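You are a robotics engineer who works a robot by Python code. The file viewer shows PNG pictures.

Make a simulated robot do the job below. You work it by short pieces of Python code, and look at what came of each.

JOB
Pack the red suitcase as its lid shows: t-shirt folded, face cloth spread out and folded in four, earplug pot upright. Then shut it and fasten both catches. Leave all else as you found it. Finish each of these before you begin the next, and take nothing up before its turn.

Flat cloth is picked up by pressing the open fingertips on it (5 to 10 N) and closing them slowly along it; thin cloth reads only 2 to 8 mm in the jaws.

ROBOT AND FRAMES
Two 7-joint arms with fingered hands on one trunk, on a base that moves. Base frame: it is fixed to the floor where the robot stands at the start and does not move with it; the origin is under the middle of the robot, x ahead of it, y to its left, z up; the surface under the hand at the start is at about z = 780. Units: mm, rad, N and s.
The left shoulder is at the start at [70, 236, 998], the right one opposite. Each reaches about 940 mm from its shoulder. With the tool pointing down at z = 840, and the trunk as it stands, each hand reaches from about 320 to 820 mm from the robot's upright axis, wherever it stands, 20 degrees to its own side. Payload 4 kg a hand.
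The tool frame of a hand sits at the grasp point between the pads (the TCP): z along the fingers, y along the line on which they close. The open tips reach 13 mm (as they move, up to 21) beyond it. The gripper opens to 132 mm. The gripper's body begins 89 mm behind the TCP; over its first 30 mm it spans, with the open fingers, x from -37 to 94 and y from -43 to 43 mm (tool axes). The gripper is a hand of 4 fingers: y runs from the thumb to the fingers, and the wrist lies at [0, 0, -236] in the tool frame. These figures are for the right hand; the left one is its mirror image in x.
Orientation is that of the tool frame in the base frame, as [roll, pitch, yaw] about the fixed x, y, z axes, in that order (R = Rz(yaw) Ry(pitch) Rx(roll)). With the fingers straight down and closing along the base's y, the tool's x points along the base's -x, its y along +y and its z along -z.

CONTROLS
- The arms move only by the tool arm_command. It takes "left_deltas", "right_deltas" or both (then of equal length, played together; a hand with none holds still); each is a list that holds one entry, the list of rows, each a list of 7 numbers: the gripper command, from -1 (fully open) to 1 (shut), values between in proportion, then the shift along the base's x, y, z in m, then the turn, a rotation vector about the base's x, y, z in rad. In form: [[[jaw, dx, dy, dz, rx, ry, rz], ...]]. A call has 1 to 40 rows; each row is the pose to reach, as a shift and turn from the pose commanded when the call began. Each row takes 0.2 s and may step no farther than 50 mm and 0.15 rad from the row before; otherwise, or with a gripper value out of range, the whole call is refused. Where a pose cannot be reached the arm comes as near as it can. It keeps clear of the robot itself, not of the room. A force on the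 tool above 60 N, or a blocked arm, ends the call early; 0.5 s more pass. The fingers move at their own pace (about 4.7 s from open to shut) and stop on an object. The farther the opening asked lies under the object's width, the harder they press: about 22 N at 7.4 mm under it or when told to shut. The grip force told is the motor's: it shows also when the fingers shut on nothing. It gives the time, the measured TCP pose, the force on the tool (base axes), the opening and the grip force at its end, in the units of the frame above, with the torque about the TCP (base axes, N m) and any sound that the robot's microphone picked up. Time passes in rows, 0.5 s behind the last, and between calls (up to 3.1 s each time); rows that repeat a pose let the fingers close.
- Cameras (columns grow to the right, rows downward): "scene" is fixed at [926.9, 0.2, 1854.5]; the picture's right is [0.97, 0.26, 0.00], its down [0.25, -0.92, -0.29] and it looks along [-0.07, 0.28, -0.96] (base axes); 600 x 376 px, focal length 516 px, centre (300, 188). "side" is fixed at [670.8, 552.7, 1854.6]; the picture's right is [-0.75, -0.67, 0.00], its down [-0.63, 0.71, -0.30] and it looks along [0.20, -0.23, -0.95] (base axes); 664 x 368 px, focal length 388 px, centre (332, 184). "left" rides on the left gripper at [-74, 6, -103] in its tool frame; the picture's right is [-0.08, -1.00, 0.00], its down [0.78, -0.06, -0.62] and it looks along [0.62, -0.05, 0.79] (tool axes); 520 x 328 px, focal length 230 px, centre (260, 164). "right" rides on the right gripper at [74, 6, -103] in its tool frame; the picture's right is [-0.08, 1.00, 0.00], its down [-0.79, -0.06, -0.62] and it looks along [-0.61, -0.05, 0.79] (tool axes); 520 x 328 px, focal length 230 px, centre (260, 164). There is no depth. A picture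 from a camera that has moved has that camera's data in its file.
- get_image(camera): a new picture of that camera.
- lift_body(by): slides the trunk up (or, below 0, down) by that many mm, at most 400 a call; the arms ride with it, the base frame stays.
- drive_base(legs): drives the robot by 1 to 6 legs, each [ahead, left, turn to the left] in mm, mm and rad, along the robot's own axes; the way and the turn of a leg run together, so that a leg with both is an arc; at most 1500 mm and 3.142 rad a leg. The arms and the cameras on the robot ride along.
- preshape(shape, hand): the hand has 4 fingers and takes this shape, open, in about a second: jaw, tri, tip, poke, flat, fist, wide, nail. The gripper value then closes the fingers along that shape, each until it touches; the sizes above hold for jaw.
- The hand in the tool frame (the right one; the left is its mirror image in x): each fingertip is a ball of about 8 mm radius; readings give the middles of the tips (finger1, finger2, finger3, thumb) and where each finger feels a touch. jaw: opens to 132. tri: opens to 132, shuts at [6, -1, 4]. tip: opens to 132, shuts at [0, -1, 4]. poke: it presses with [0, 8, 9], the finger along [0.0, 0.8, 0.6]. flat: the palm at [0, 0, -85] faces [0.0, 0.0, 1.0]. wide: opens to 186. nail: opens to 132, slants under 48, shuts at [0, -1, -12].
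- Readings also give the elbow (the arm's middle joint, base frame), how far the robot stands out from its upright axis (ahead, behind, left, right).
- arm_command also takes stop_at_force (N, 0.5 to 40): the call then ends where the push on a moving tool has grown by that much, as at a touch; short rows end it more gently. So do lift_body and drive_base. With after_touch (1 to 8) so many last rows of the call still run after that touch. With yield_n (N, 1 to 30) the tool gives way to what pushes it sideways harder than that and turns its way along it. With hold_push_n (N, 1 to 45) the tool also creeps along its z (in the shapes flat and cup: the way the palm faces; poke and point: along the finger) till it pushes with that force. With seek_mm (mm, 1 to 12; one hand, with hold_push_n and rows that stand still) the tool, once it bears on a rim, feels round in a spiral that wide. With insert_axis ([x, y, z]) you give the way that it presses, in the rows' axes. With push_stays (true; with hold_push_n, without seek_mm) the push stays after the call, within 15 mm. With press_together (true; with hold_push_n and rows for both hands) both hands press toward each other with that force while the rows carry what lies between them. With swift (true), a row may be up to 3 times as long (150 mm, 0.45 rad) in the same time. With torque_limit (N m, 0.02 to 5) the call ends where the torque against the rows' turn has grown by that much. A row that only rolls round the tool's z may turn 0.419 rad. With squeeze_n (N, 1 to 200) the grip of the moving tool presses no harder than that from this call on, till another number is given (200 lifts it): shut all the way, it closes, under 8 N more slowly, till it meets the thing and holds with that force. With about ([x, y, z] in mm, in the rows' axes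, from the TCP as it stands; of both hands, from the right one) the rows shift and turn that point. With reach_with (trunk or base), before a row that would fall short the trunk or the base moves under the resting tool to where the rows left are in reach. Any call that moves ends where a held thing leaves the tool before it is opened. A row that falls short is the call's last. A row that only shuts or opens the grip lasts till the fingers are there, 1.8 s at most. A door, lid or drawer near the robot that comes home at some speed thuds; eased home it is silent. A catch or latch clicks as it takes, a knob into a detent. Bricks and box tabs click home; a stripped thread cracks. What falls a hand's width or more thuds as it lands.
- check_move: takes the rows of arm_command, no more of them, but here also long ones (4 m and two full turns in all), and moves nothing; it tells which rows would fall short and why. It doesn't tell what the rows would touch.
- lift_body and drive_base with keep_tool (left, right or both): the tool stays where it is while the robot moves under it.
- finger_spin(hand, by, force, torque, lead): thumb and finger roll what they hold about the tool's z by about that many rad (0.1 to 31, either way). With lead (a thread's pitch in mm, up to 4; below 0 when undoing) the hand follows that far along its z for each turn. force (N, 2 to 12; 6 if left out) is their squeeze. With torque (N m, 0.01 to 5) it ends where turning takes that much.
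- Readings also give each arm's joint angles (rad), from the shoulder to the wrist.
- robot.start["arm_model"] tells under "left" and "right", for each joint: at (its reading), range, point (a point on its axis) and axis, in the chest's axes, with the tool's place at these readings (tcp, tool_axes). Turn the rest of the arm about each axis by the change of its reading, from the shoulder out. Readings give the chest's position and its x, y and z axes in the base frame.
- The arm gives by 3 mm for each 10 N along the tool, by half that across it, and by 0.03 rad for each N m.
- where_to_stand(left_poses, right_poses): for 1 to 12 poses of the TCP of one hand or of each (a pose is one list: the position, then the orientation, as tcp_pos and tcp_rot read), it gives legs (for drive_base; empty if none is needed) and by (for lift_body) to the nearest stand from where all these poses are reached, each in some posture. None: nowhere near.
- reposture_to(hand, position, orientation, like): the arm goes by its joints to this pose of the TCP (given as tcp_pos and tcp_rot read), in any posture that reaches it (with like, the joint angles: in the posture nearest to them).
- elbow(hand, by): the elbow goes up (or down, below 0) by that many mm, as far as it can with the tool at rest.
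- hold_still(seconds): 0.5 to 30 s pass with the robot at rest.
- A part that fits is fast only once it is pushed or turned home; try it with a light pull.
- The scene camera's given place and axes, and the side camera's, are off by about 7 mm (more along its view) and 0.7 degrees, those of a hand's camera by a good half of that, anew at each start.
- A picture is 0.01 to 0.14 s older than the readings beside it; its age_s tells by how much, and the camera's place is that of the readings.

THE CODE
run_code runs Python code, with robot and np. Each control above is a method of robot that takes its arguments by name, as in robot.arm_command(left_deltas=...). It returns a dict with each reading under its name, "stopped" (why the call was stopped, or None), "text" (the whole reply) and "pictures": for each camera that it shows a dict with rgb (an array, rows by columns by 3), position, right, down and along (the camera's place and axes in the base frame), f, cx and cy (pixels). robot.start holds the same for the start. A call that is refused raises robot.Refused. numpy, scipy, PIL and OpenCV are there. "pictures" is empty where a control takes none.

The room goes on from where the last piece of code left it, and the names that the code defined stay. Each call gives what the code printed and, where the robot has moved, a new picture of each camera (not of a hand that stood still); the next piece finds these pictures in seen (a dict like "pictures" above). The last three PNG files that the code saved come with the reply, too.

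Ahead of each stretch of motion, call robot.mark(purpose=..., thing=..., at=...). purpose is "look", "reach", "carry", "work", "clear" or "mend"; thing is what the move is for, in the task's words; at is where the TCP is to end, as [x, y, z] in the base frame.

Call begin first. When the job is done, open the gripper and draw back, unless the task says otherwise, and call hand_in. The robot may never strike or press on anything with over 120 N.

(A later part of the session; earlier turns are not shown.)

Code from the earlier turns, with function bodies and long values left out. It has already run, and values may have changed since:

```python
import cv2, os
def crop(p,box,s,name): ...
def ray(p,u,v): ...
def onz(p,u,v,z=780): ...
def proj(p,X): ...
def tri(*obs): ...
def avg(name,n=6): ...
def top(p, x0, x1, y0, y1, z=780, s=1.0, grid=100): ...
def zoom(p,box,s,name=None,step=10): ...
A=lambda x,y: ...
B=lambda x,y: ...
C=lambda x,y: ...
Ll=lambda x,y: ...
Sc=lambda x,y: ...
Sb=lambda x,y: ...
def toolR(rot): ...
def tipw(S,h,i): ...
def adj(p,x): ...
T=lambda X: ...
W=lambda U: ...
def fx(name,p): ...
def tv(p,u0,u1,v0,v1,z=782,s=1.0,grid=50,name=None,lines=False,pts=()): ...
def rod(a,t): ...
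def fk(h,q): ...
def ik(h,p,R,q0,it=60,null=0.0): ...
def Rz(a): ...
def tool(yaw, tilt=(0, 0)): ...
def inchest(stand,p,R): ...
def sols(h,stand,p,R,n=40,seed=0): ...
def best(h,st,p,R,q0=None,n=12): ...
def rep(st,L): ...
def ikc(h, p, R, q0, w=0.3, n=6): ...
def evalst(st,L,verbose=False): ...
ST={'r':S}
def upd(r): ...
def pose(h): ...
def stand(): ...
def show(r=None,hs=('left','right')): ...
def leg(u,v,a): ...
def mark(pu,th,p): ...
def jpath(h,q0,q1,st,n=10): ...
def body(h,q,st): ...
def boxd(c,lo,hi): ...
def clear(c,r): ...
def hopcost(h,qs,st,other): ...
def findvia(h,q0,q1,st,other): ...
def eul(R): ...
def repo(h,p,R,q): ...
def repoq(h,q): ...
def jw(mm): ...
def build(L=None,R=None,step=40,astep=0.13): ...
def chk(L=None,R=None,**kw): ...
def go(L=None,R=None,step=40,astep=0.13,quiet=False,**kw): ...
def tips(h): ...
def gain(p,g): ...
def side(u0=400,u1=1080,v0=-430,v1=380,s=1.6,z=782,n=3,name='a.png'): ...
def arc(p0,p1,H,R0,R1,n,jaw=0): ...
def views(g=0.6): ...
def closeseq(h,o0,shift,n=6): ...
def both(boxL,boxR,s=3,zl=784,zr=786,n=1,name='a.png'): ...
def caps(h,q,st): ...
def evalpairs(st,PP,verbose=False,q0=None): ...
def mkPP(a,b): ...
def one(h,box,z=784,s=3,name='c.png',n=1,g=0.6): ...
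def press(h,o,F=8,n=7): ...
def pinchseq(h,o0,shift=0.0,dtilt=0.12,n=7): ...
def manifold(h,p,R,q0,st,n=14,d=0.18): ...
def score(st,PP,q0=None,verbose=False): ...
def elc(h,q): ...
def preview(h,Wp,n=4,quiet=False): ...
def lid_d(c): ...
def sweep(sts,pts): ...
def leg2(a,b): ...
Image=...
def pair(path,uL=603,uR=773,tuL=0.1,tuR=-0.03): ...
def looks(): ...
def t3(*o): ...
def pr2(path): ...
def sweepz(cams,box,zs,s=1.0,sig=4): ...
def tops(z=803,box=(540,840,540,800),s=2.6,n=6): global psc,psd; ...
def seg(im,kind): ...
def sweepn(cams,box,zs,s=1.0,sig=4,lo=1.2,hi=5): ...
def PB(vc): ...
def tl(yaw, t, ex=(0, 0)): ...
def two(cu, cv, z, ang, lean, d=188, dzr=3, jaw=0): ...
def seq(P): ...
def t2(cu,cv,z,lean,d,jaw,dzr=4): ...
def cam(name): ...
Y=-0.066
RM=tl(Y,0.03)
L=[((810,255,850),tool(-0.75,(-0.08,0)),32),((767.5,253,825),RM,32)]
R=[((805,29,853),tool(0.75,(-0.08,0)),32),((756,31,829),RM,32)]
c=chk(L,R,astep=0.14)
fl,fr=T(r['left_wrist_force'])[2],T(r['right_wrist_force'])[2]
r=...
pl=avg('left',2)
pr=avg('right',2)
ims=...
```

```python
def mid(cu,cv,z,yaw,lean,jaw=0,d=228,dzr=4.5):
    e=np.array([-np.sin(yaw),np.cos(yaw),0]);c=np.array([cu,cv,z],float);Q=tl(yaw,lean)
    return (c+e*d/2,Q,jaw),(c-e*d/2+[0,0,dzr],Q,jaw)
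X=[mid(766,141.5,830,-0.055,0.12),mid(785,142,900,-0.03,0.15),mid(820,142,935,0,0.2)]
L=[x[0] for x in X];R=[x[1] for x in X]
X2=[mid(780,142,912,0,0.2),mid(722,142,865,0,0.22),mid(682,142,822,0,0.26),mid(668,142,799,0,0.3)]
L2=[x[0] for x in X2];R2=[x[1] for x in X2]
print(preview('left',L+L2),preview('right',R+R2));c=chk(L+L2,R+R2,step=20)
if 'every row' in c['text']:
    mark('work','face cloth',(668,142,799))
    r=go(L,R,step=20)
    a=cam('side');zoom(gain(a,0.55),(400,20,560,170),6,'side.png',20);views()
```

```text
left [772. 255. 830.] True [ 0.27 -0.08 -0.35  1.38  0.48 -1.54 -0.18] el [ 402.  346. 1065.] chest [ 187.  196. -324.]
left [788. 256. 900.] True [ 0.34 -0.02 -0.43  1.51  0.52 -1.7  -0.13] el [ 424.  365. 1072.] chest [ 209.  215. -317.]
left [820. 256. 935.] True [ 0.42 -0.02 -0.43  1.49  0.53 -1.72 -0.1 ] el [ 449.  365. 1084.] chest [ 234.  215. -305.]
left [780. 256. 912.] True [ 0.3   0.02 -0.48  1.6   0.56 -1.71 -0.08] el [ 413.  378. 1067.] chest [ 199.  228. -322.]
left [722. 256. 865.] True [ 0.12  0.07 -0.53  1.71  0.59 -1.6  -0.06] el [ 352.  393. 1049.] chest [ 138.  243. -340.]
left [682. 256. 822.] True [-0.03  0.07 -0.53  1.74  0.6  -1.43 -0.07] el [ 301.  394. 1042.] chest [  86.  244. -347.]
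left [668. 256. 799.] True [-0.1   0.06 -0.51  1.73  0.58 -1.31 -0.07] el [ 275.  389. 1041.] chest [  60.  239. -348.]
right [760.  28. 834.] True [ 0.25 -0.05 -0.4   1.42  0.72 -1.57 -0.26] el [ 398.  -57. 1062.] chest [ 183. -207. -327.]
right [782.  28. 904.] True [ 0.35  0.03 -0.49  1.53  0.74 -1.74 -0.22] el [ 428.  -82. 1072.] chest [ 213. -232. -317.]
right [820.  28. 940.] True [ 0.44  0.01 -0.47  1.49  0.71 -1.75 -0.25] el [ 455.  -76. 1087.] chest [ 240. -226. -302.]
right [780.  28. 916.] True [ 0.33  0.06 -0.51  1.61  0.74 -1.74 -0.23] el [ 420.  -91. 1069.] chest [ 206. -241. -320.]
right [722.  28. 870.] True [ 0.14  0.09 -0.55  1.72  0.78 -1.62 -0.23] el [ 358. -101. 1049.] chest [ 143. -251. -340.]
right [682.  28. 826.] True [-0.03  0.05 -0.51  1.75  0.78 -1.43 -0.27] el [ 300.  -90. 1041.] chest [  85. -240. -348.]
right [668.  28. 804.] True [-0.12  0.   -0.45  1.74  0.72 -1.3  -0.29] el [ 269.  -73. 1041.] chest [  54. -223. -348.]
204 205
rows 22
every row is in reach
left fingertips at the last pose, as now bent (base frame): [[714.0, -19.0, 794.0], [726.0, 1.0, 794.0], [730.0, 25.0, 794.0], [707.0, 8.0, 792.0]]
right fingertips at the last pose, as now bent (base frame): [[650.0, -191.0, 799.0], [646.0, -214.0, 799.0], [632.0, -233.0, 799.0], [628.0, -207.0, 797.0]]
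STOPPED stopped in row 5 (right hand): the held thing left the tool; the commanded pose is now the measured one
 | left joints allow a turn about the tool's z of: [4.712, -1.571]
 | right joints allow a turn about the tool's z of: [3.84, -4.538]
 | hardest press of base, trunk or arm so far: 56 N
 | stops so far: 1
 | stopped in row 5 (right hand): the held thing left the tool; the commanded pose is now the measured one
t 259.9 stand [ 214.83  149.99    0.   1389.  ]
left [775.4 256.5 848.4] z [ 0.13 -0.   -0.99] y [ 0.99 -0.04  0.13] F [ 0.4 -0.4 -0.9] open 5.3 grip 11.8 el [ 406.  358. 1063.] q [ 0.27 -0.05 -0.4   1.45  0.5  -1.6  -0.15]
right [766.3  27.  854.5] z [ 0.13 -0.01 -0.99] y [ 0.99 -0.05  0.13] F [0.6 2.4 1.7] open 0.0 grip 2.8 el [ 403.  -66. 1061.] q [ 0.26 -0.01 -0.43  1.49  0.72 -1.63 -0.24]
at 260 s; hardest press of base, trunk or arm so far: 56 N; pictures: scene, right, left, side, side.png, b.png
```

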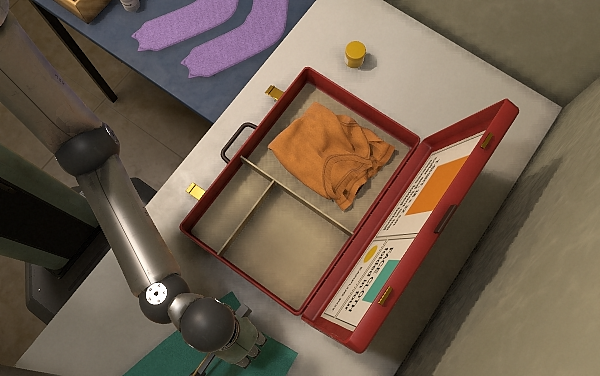

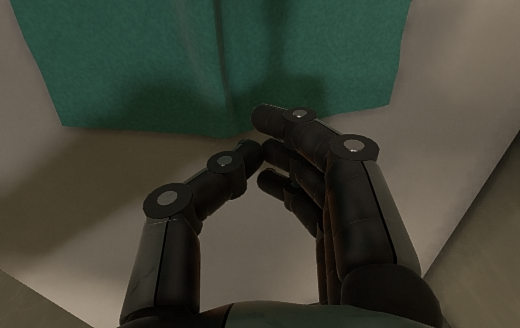

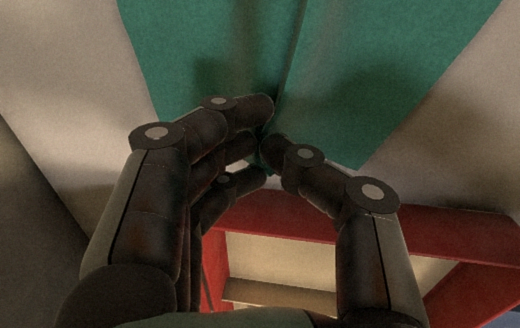

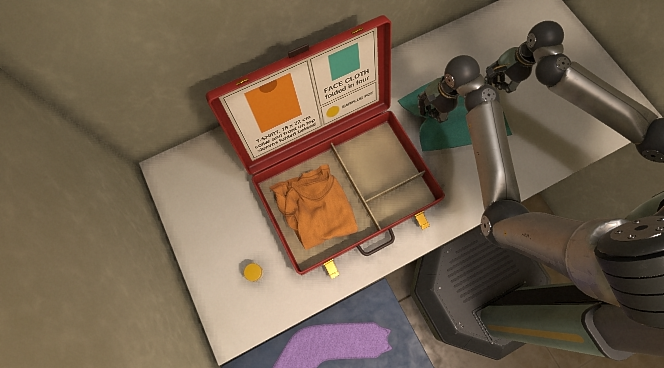

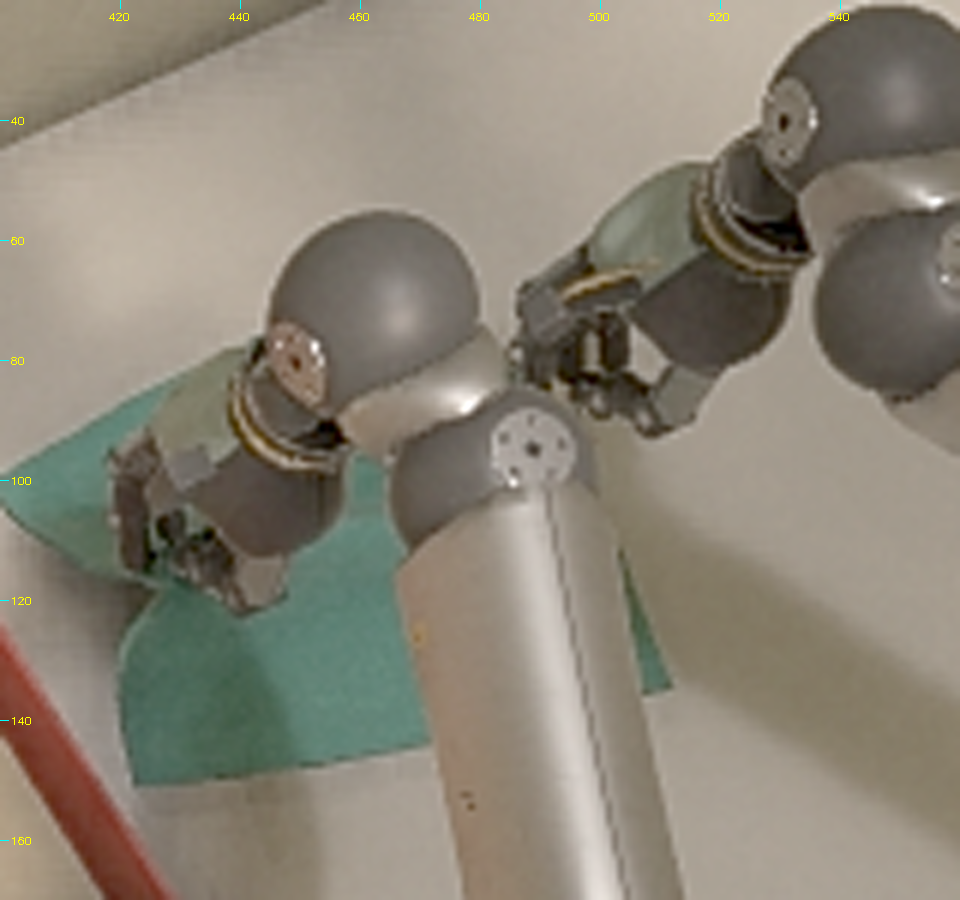

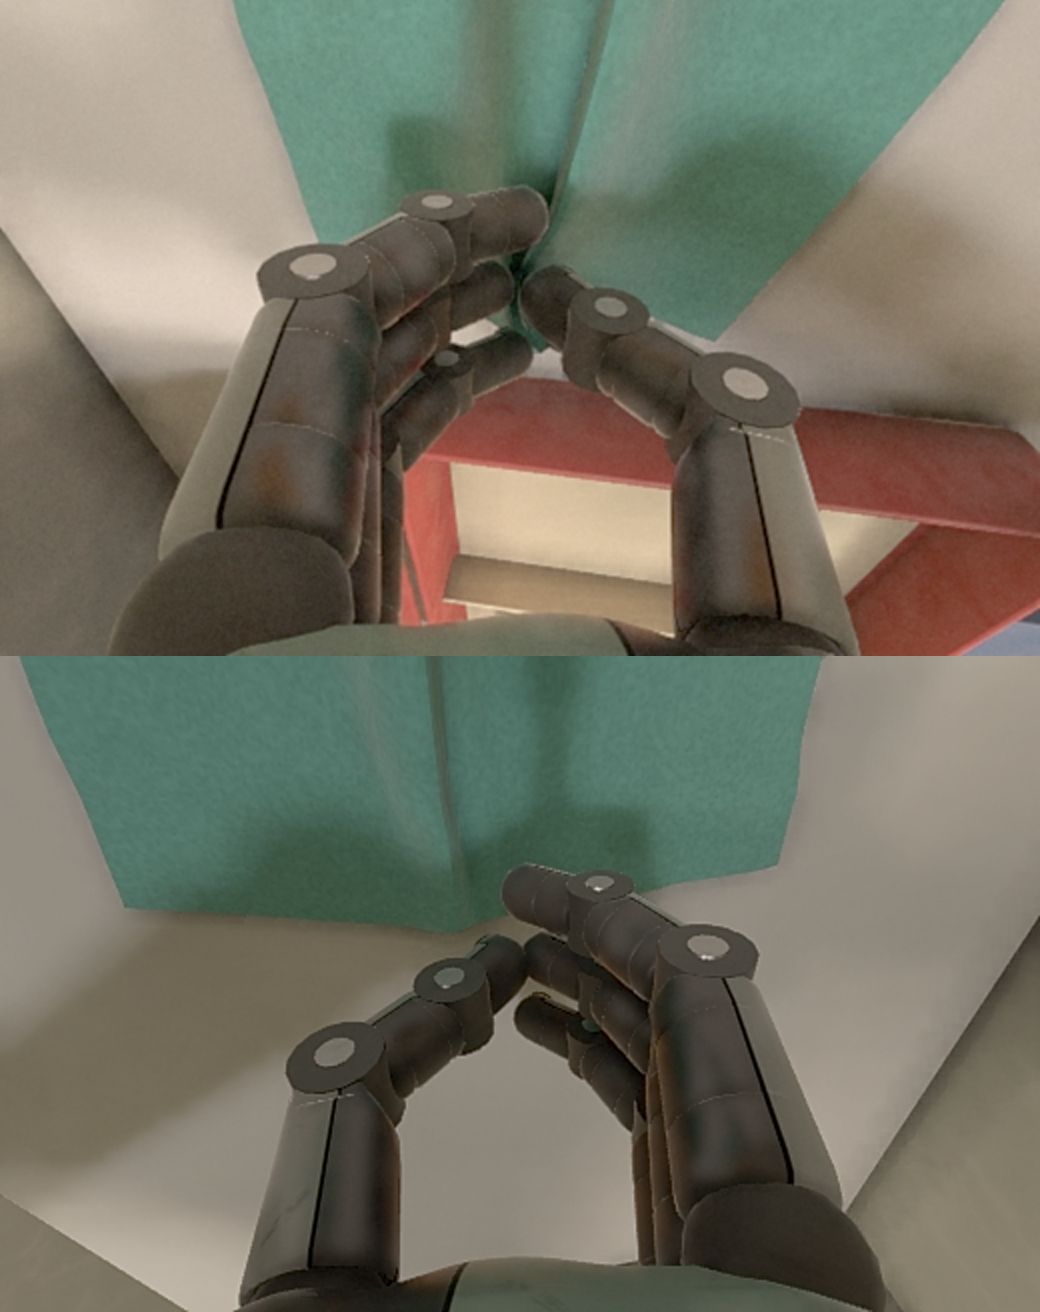

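```python
mark('mend','face cloth',(764,142,800))
L=[((772,255,801),tl(Y,0.08),0,3),((772,255,800),tl(Y,0.05),50,5),((772,255,815),RM,50,3)]
R=[((762,28,835),tl(Y,0.08),50,3),((760,28,825),RM,50,5),((760,28,820),RM,50,3)]
r=go(L,R,step=20)
def htop(u0=600,u1=930,vl=140,vr=-55):
    global pl,pr
    pl=avg('left',2);pr=avg('right',2)
    ims=[tv(gain(x,0.6),u0,u1,v0,v0+200,z=z,s=3,grid=25,pts=tips(h)) for x,h,v0,z in ((pl,'left',vl,780.5),(pr,'right',vr,784))]
    Image.fromarray(np.hstack(ims)).save('c.png')
htop();views()
```

```text
| left joints allow a turn about the tool's z of: [5.76, -0.698]
 | right joints allow a turn about the tool's z of: [1.222, -4.712]
 | hardest press of base, trunk or arm so far: 56 N
 | stops so far: 1
t 262.8 stand [ 214.83  149.99    0.   1389.  ]
left [771.7 255.  814.8] z [ 0.03 -0.   -1.  ] y [ 1.   -0.07  0.03] F [ 0.5 -0.2 -0.4] open 50.5 grip 0.1 el [ 418.  343. 1070.] q [ 0.31 -0.1  -0.34  1.29  0.46 -1.57 -0.17]
right [759.8  27.9 820.1] z [ 0.03 -0.   -1.  ] y [ 1.   -0.07  0.03] F [0.9 2.6 2.2] open 50.2 grip 0.1 el [ 412.  -49. 1066.] q [ 0.29 -0.07 -0.37  1.34  0.69 -1.61 -0.25]
at 263 s; hardest press of base, trunk or arm so far: 56 N; pictures: scene, right, left, side, c.png, b.png
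```

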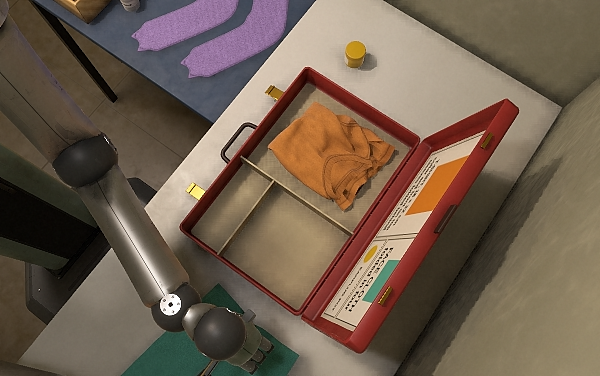

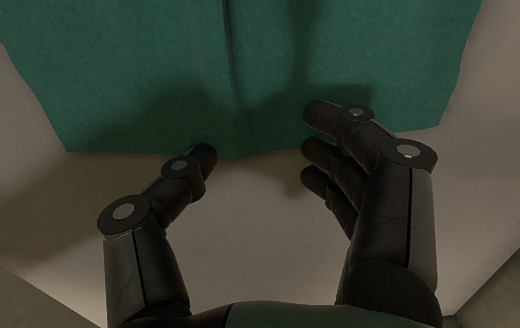

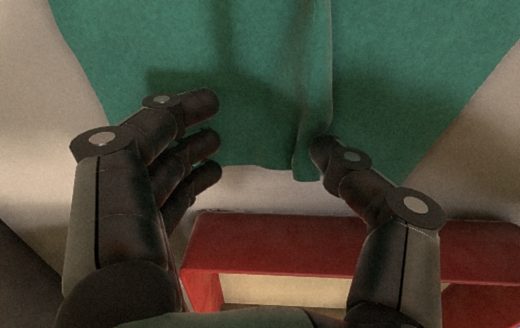

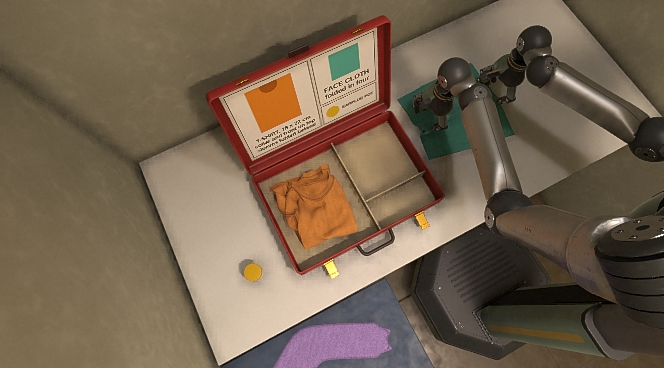

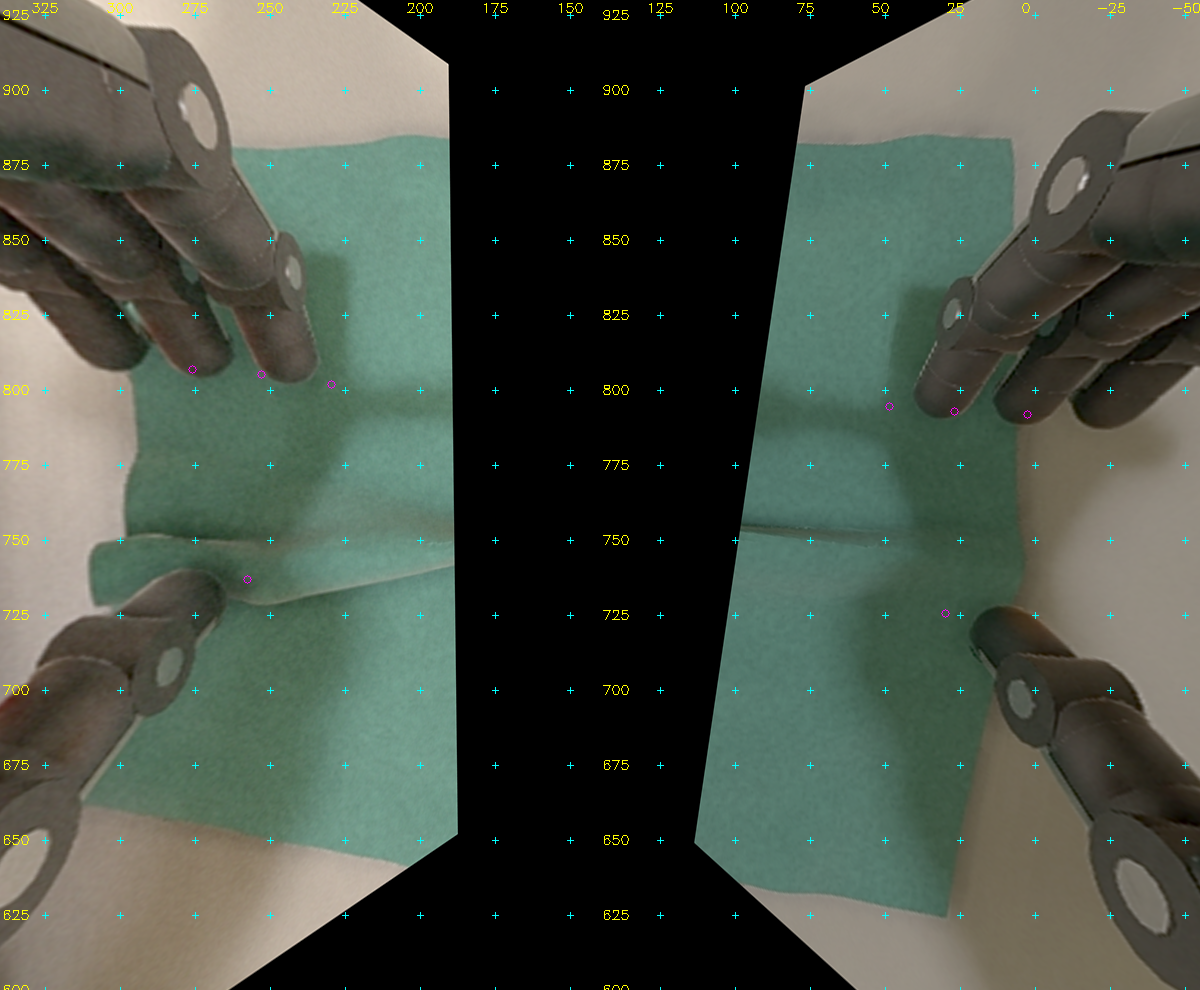

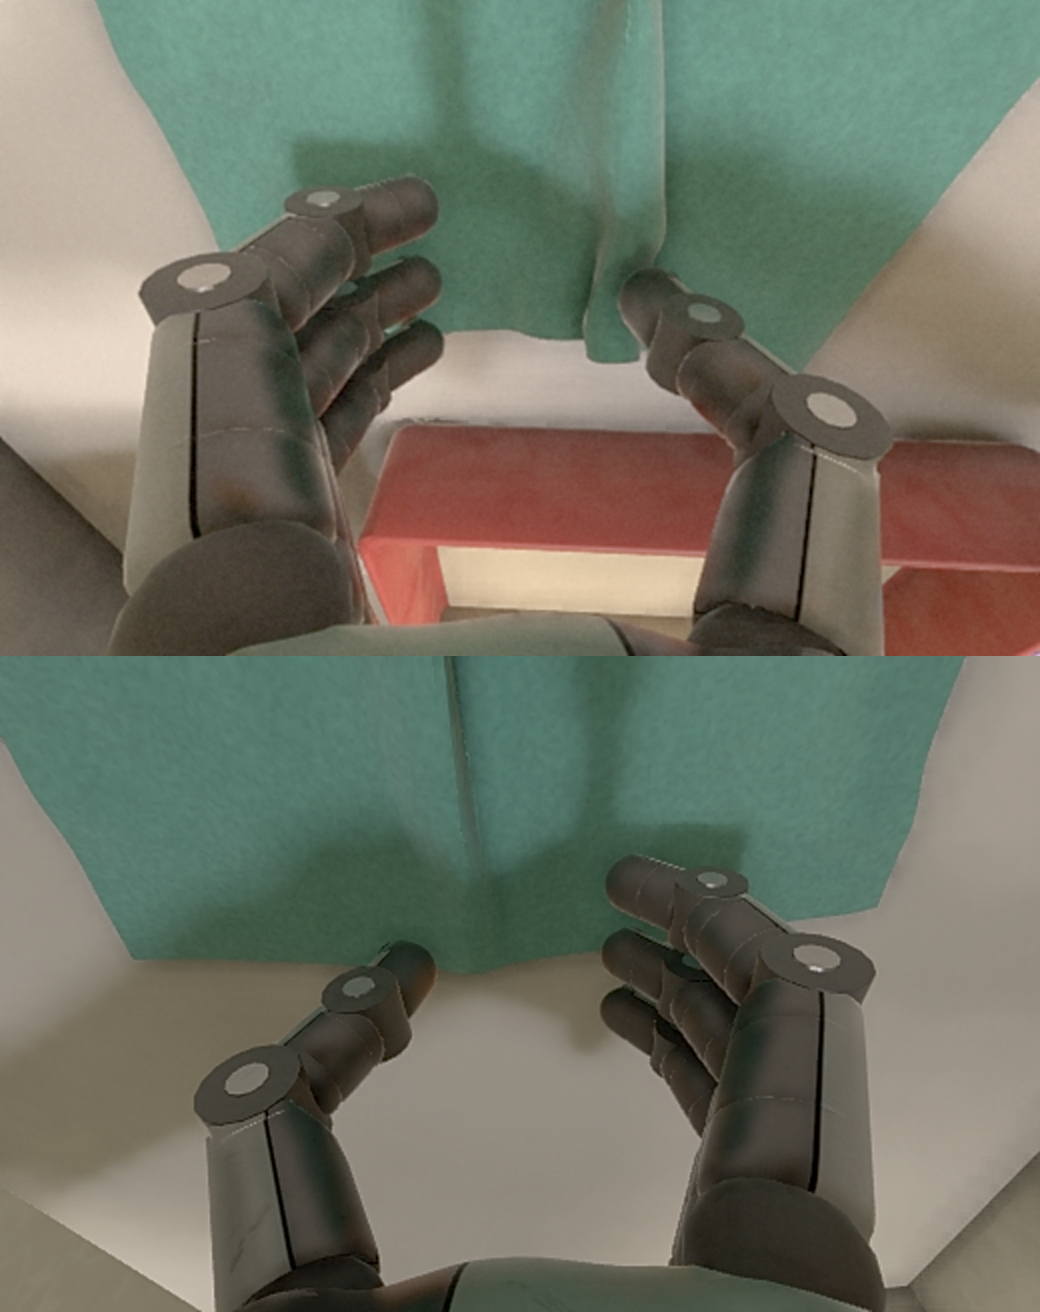

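```python
mark('mend','face cloth',(749,264,793))
RL=tl(-0.1,0.02)
r=go([((756,262,817),RL,52,1),((748,264,808),RL,52,1),((748,264,796),RL,52,2)],None,quiet=True)
r=go([(None,None,52,4)]+[(None,None,52+52*s) for s in np.arange(1,11)/10]+[(None,None,104,2)],None,hold_push_n=3)
htop(580,940,150);views()
```

```text
| left joints allow a turn about the tool's z of: [5.76, -0.698]
 | hardest press of base, trunk or arm so far: 56 N
 | stops so far: 1
t 268.6 stand [ 214.83  149.99    0.   1389.1 ]
left [748.8 264.  792.1] z [ 0.01  0.   -1.  ] y [ 1.   -0.1   0.01] F [ 0.5 -0.   3.8] open 105.7 grip 0.0 el [ 401.  348. 1063.] q [ 0.26 -0.09 -0.32  1.3   0.43 -1.55 -0.2 ]
at 269 s; hardest press of base, trunk or arm so far: 56 N; pictures: scene, left, side, c.png, b.png
```

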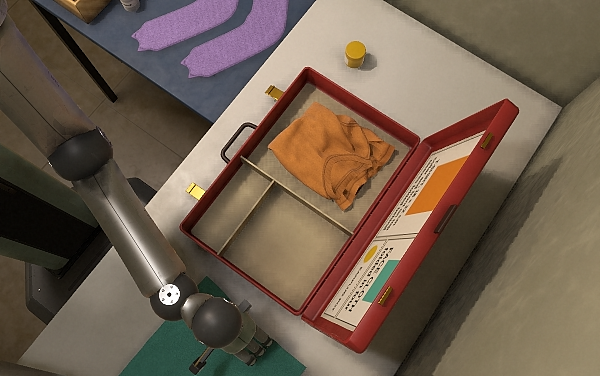

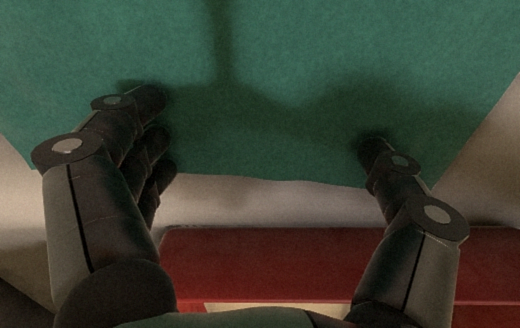

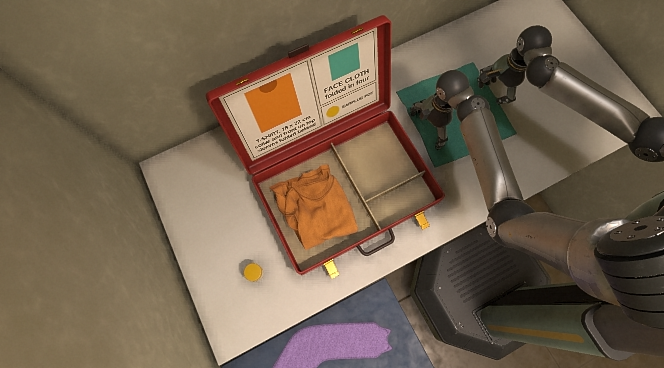

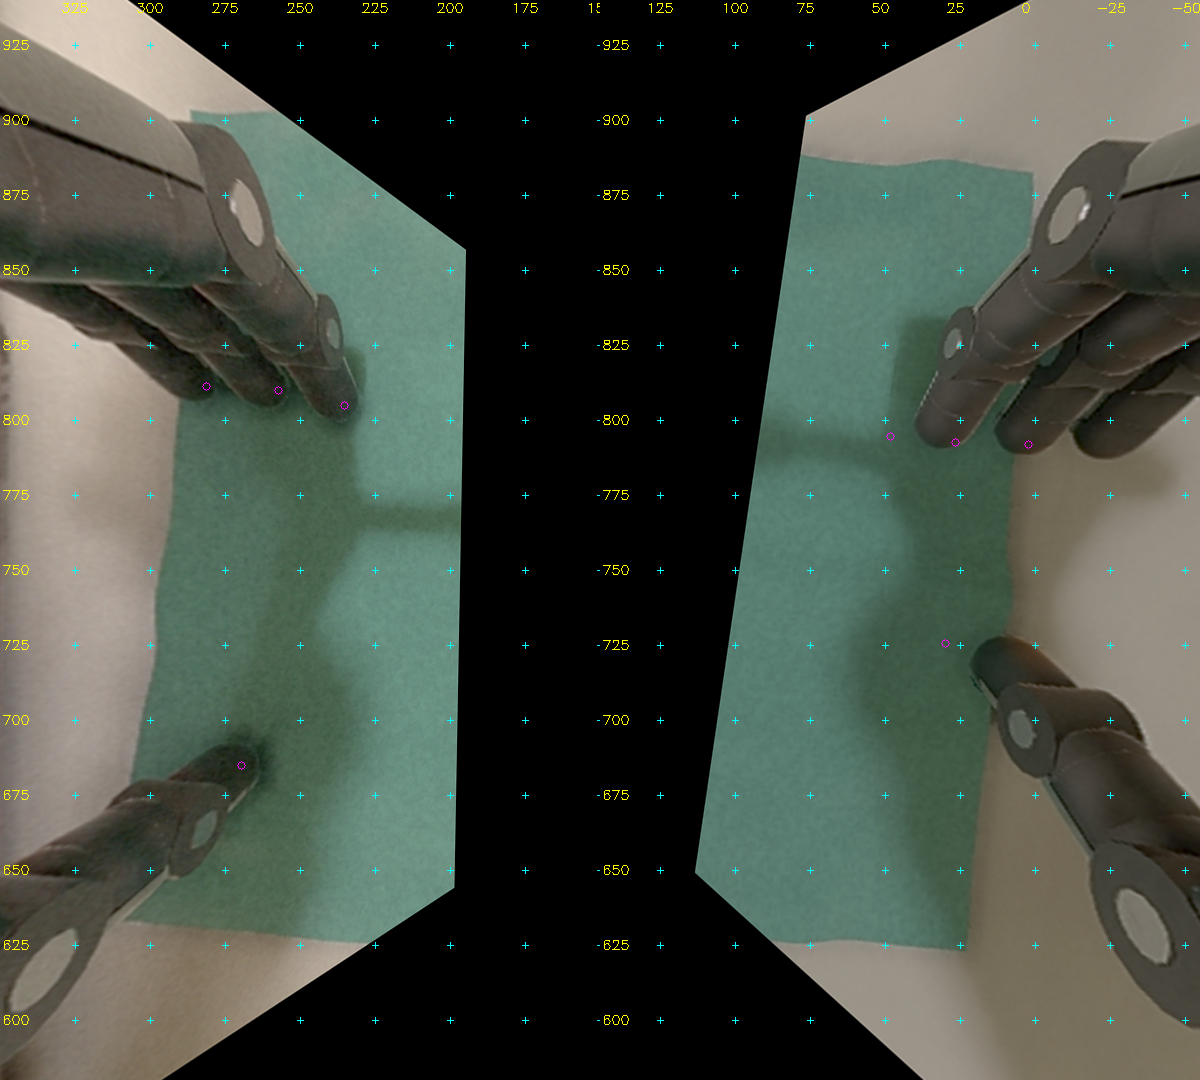

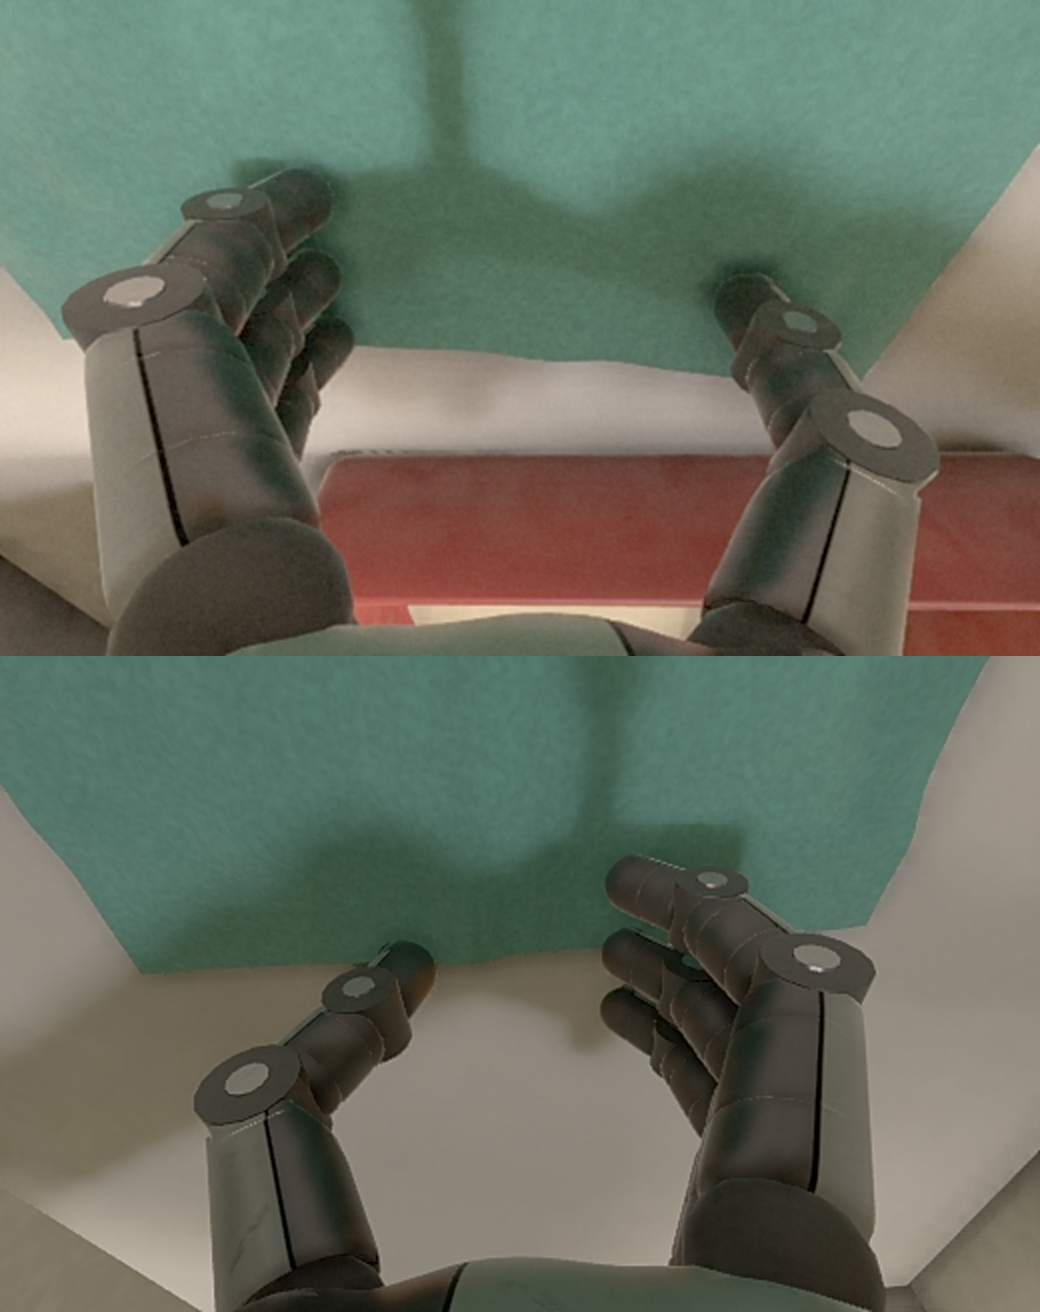

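```python
Y=-0.087;RM=tl(Y,0.03)
mark('reach','face cloth',(761,152,795))
L=[((750,264,803),None,104,1),((767.5,267,805),RM,50,10),((767.5,267,796),RM,50,2)]
R=[(None,None,50,1),((755.5,38,809),RM,50,10),((755.5,38,801),RM,50,2)]
r=go(L,R,quiet=True)
r=go([(None,None,50,6)],[(None,None,50,6)],hold_push_n=8)
fl,fr=T(r['left_wrist_force'])[2],T(r['right_wrist_force'])[2]
if fl>4 and fr>5:
    r=go(pinchseq('left',50,0,0.08,10),pinchseq('right',50,0,0.08,10),hold_push_n=7,squeeze_n=12)
views();print(ST['r']['left_fingertips'],ST['r']['right_fingertips']);htop(600,930,150)
```

```text
| left joints allow a turn about the tool's z of: [5.76, -0.349]
 | right joints allow a turn about the tool's z of: [0.175, -5.934]
 | hardest press of base, trunk or arm so far: 56 N
 | stops so far: 1
t 273.1 stand [ 214.83  149.99    0.   1389.2 ]
left [766.9 266.9 792.7] z [ 0.03 -0.   -1.  ] y [ 1.   -0.09  0.03] F [-0.6  0.4  8.8] open 50.2 grip 0.1 el [ 414.  343. 1068.] q [ 0.29 -0.11 -0.28  1.24  0.41 -1.52 -0.2 ]
right [756.   38.8 796.6] z [ 0.03  0.   -1.  ] y [ 1.   -0.08  0.03] F [0.5 2.  7.8] open 50.8 grip 0.0 el [ 411.  -32. 1067.] q [ 0.28 -0.12 -0.33  1.26  0.67 -1.53 -0.24]
 | left joints allow a turn about the tool's z of: [5.76, -0.175]
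 | right joints allow a turn about the tool's z of: [0.175, -5.934]
 | hardest press of base, trunk or arm so far: 56 N
 | stops so far: 1
t 276.2 stand [ 214.83  149.99    0.   1389.1 ]
left [768.1 266.3 789.7] z [ 0.12 -0.01 -0.99] y [ 0.99 -0.09  0.12] F [-0.3 -0.6  7.5] open 12.7 grip 12.0 el [ 394.  343. 1061.] q [ 0.23 -0.1  -0.28  1.31  0.41 -1.44 -0.21]
right [756.4  38.9 795.1] z [ 0.11 -0.01 -0.99] y [ 0.99 -0.08  0.11] F [0.6 1.8 8.3] open 9.6 grip 11.5 el [ 392.  -33. 1061.] q [ 0.23 -0.11 -0.34  1.33  0.68 -1.45 -0.24]
[[-23.3, 9.8, 2.7], [-0.2, 14.0, 4.8], [22.2, 11.1, 3.6], [-0.4, -8.6, 0.1]] [[23.3, 9.3, 4.1], [0.6, 13.0, 4.0], [-22.5, 7.5, 3.2], [-0.4, -9.3, 0.8]]
at 276 s; hardest press of base, trunk or arm so far: 56 N; pictures: scene, right, left, side, b.png, c.png
```

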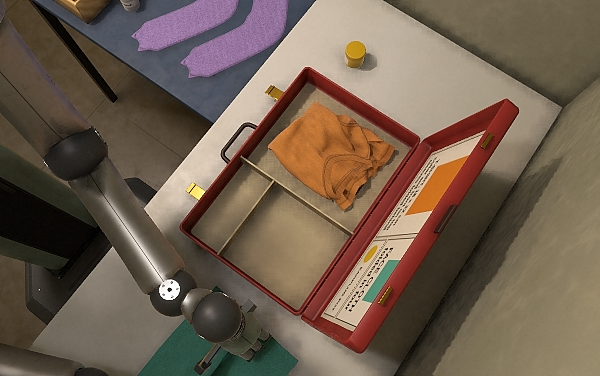

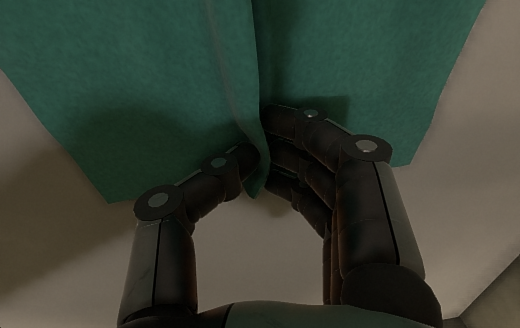

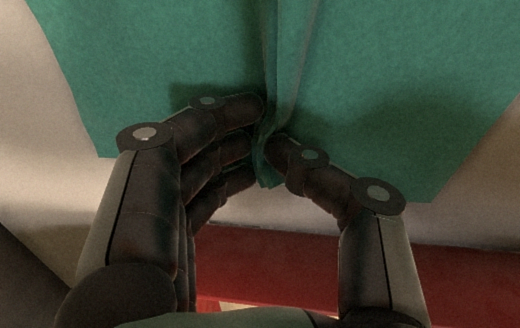

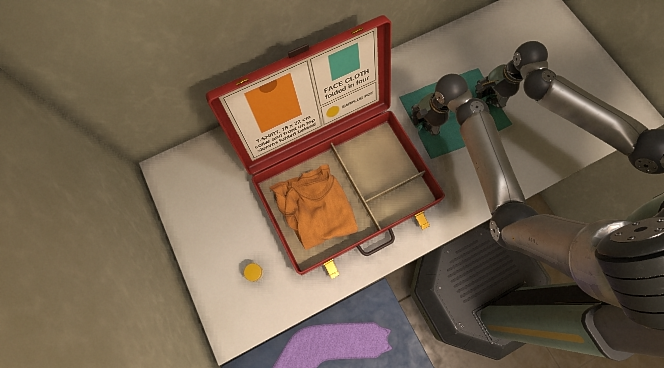

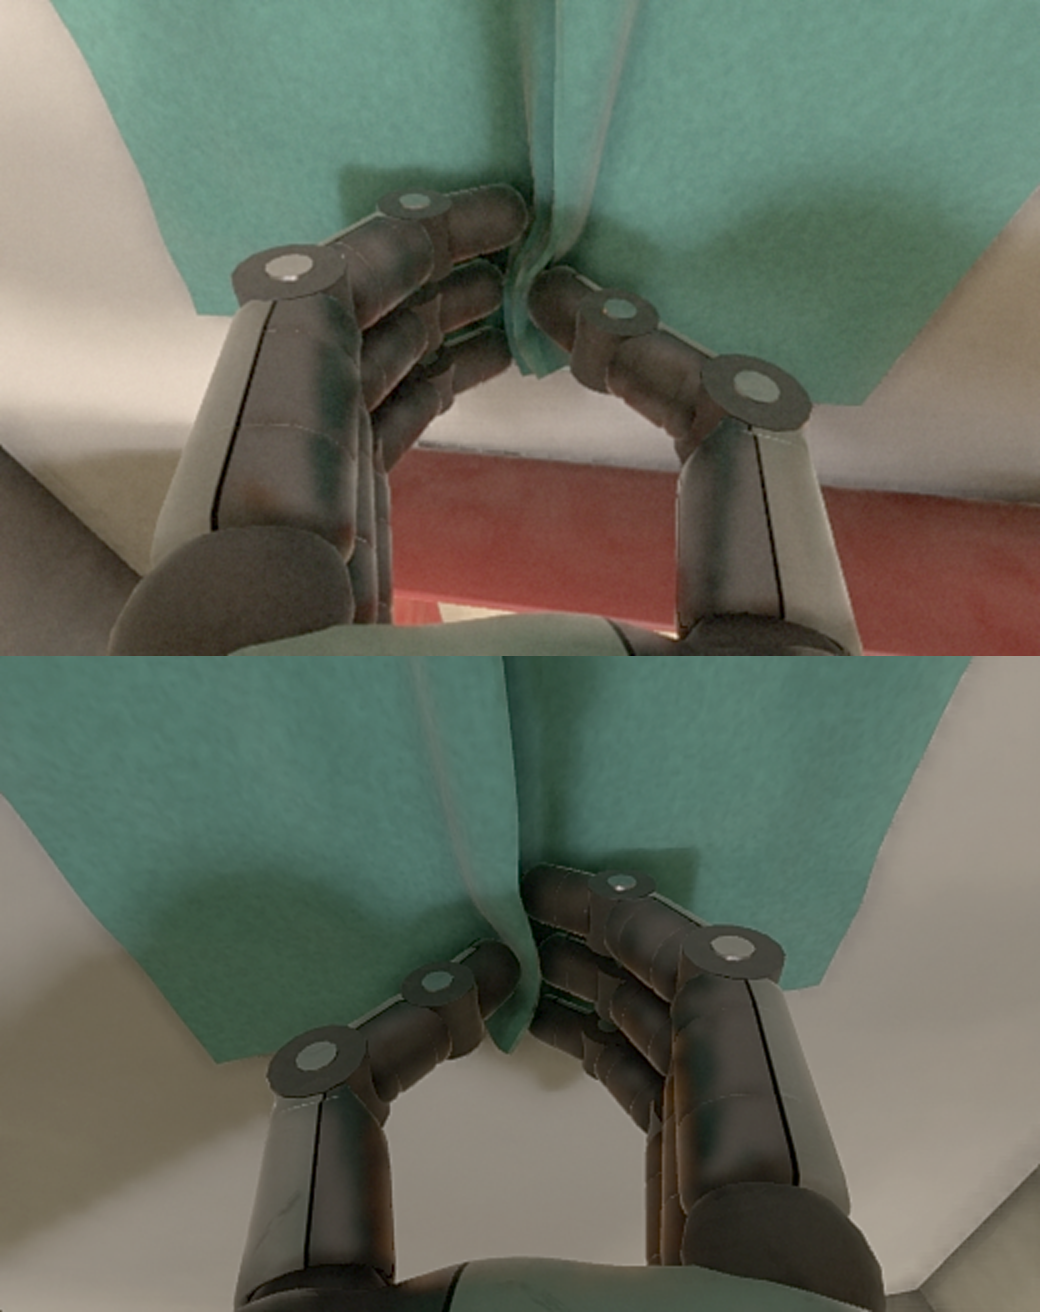

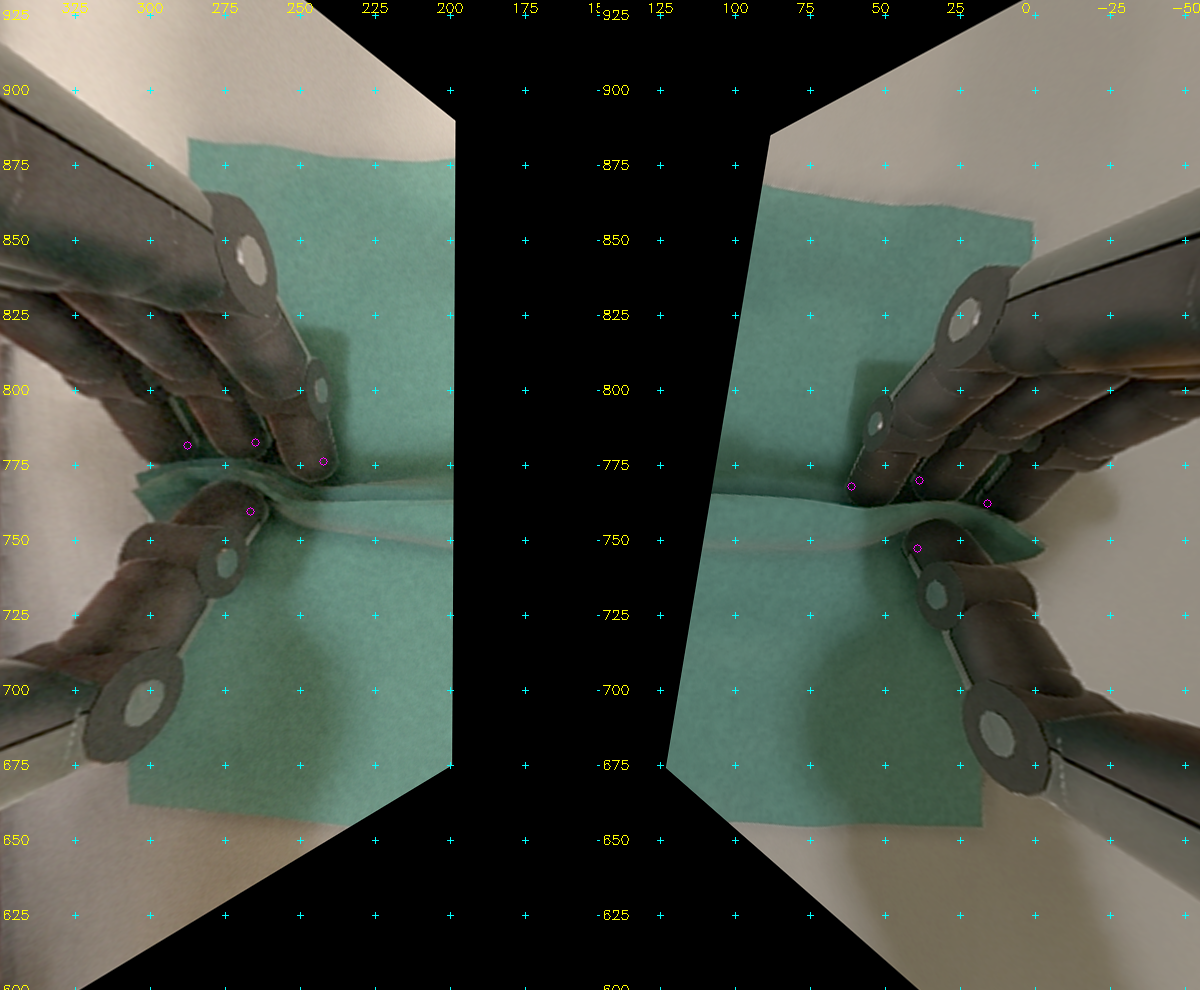

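```python
X=[mid(762.5,152.5,812,-0.055,0.115,d=224,dzr=5),mid(768,151,850,-0.05,0.13,d=222),mid(790,146,900,-0.025,0.16,d=222),mid(820,142,928,0,0.2,d=222)]
L=[x[0] for x in X];R=[x[1] for x in X]
mark('work','face cloth',(668,142,799))
r=go(L,R,step=14)
a=cam('side');zoom(gain(a,0.55),(400,20,560,170),6,'side.png',20);views()
```

```text
| left joints allow a turn about the tool's z of: [4.363, -3.84]
 | right joints allow a turn about the tool's z of: [3.84, -4.363]
 | hardest press of base, trunk or arm so far: 56 N
 | stops so far: 1
t 279.5 stand [ 214.83  149.99    0.   1388.9 ]
left [819.5 253.5 924.4] z [ 0.2   0.   -0.98] y [ 0.98 -0.01  0.2 ] F [-0.1 -1.4 -1. ] open 4.0 grip 11.7 el [ 445.  368. 1080.] q [ 0.4  -0.02 -0.45  1.5   0.5  -1.71 -0.07]
right [820.3  30.3 929.5] z [ 0.19 -0.   -0.98] y [ 0.98 -0.    0.19] F [0.9 2.4 1.9] open 5.6 grip 12.4 el [ 452.  -73. 1082.] q [ 0.41  0.01 -0.45  1.51  0.68 -1.74 -0.22]
at 281 s; hardest press of base, trunk or arm so far: 56 N; pictures: scene, right, left, side, side.png, b.png
```

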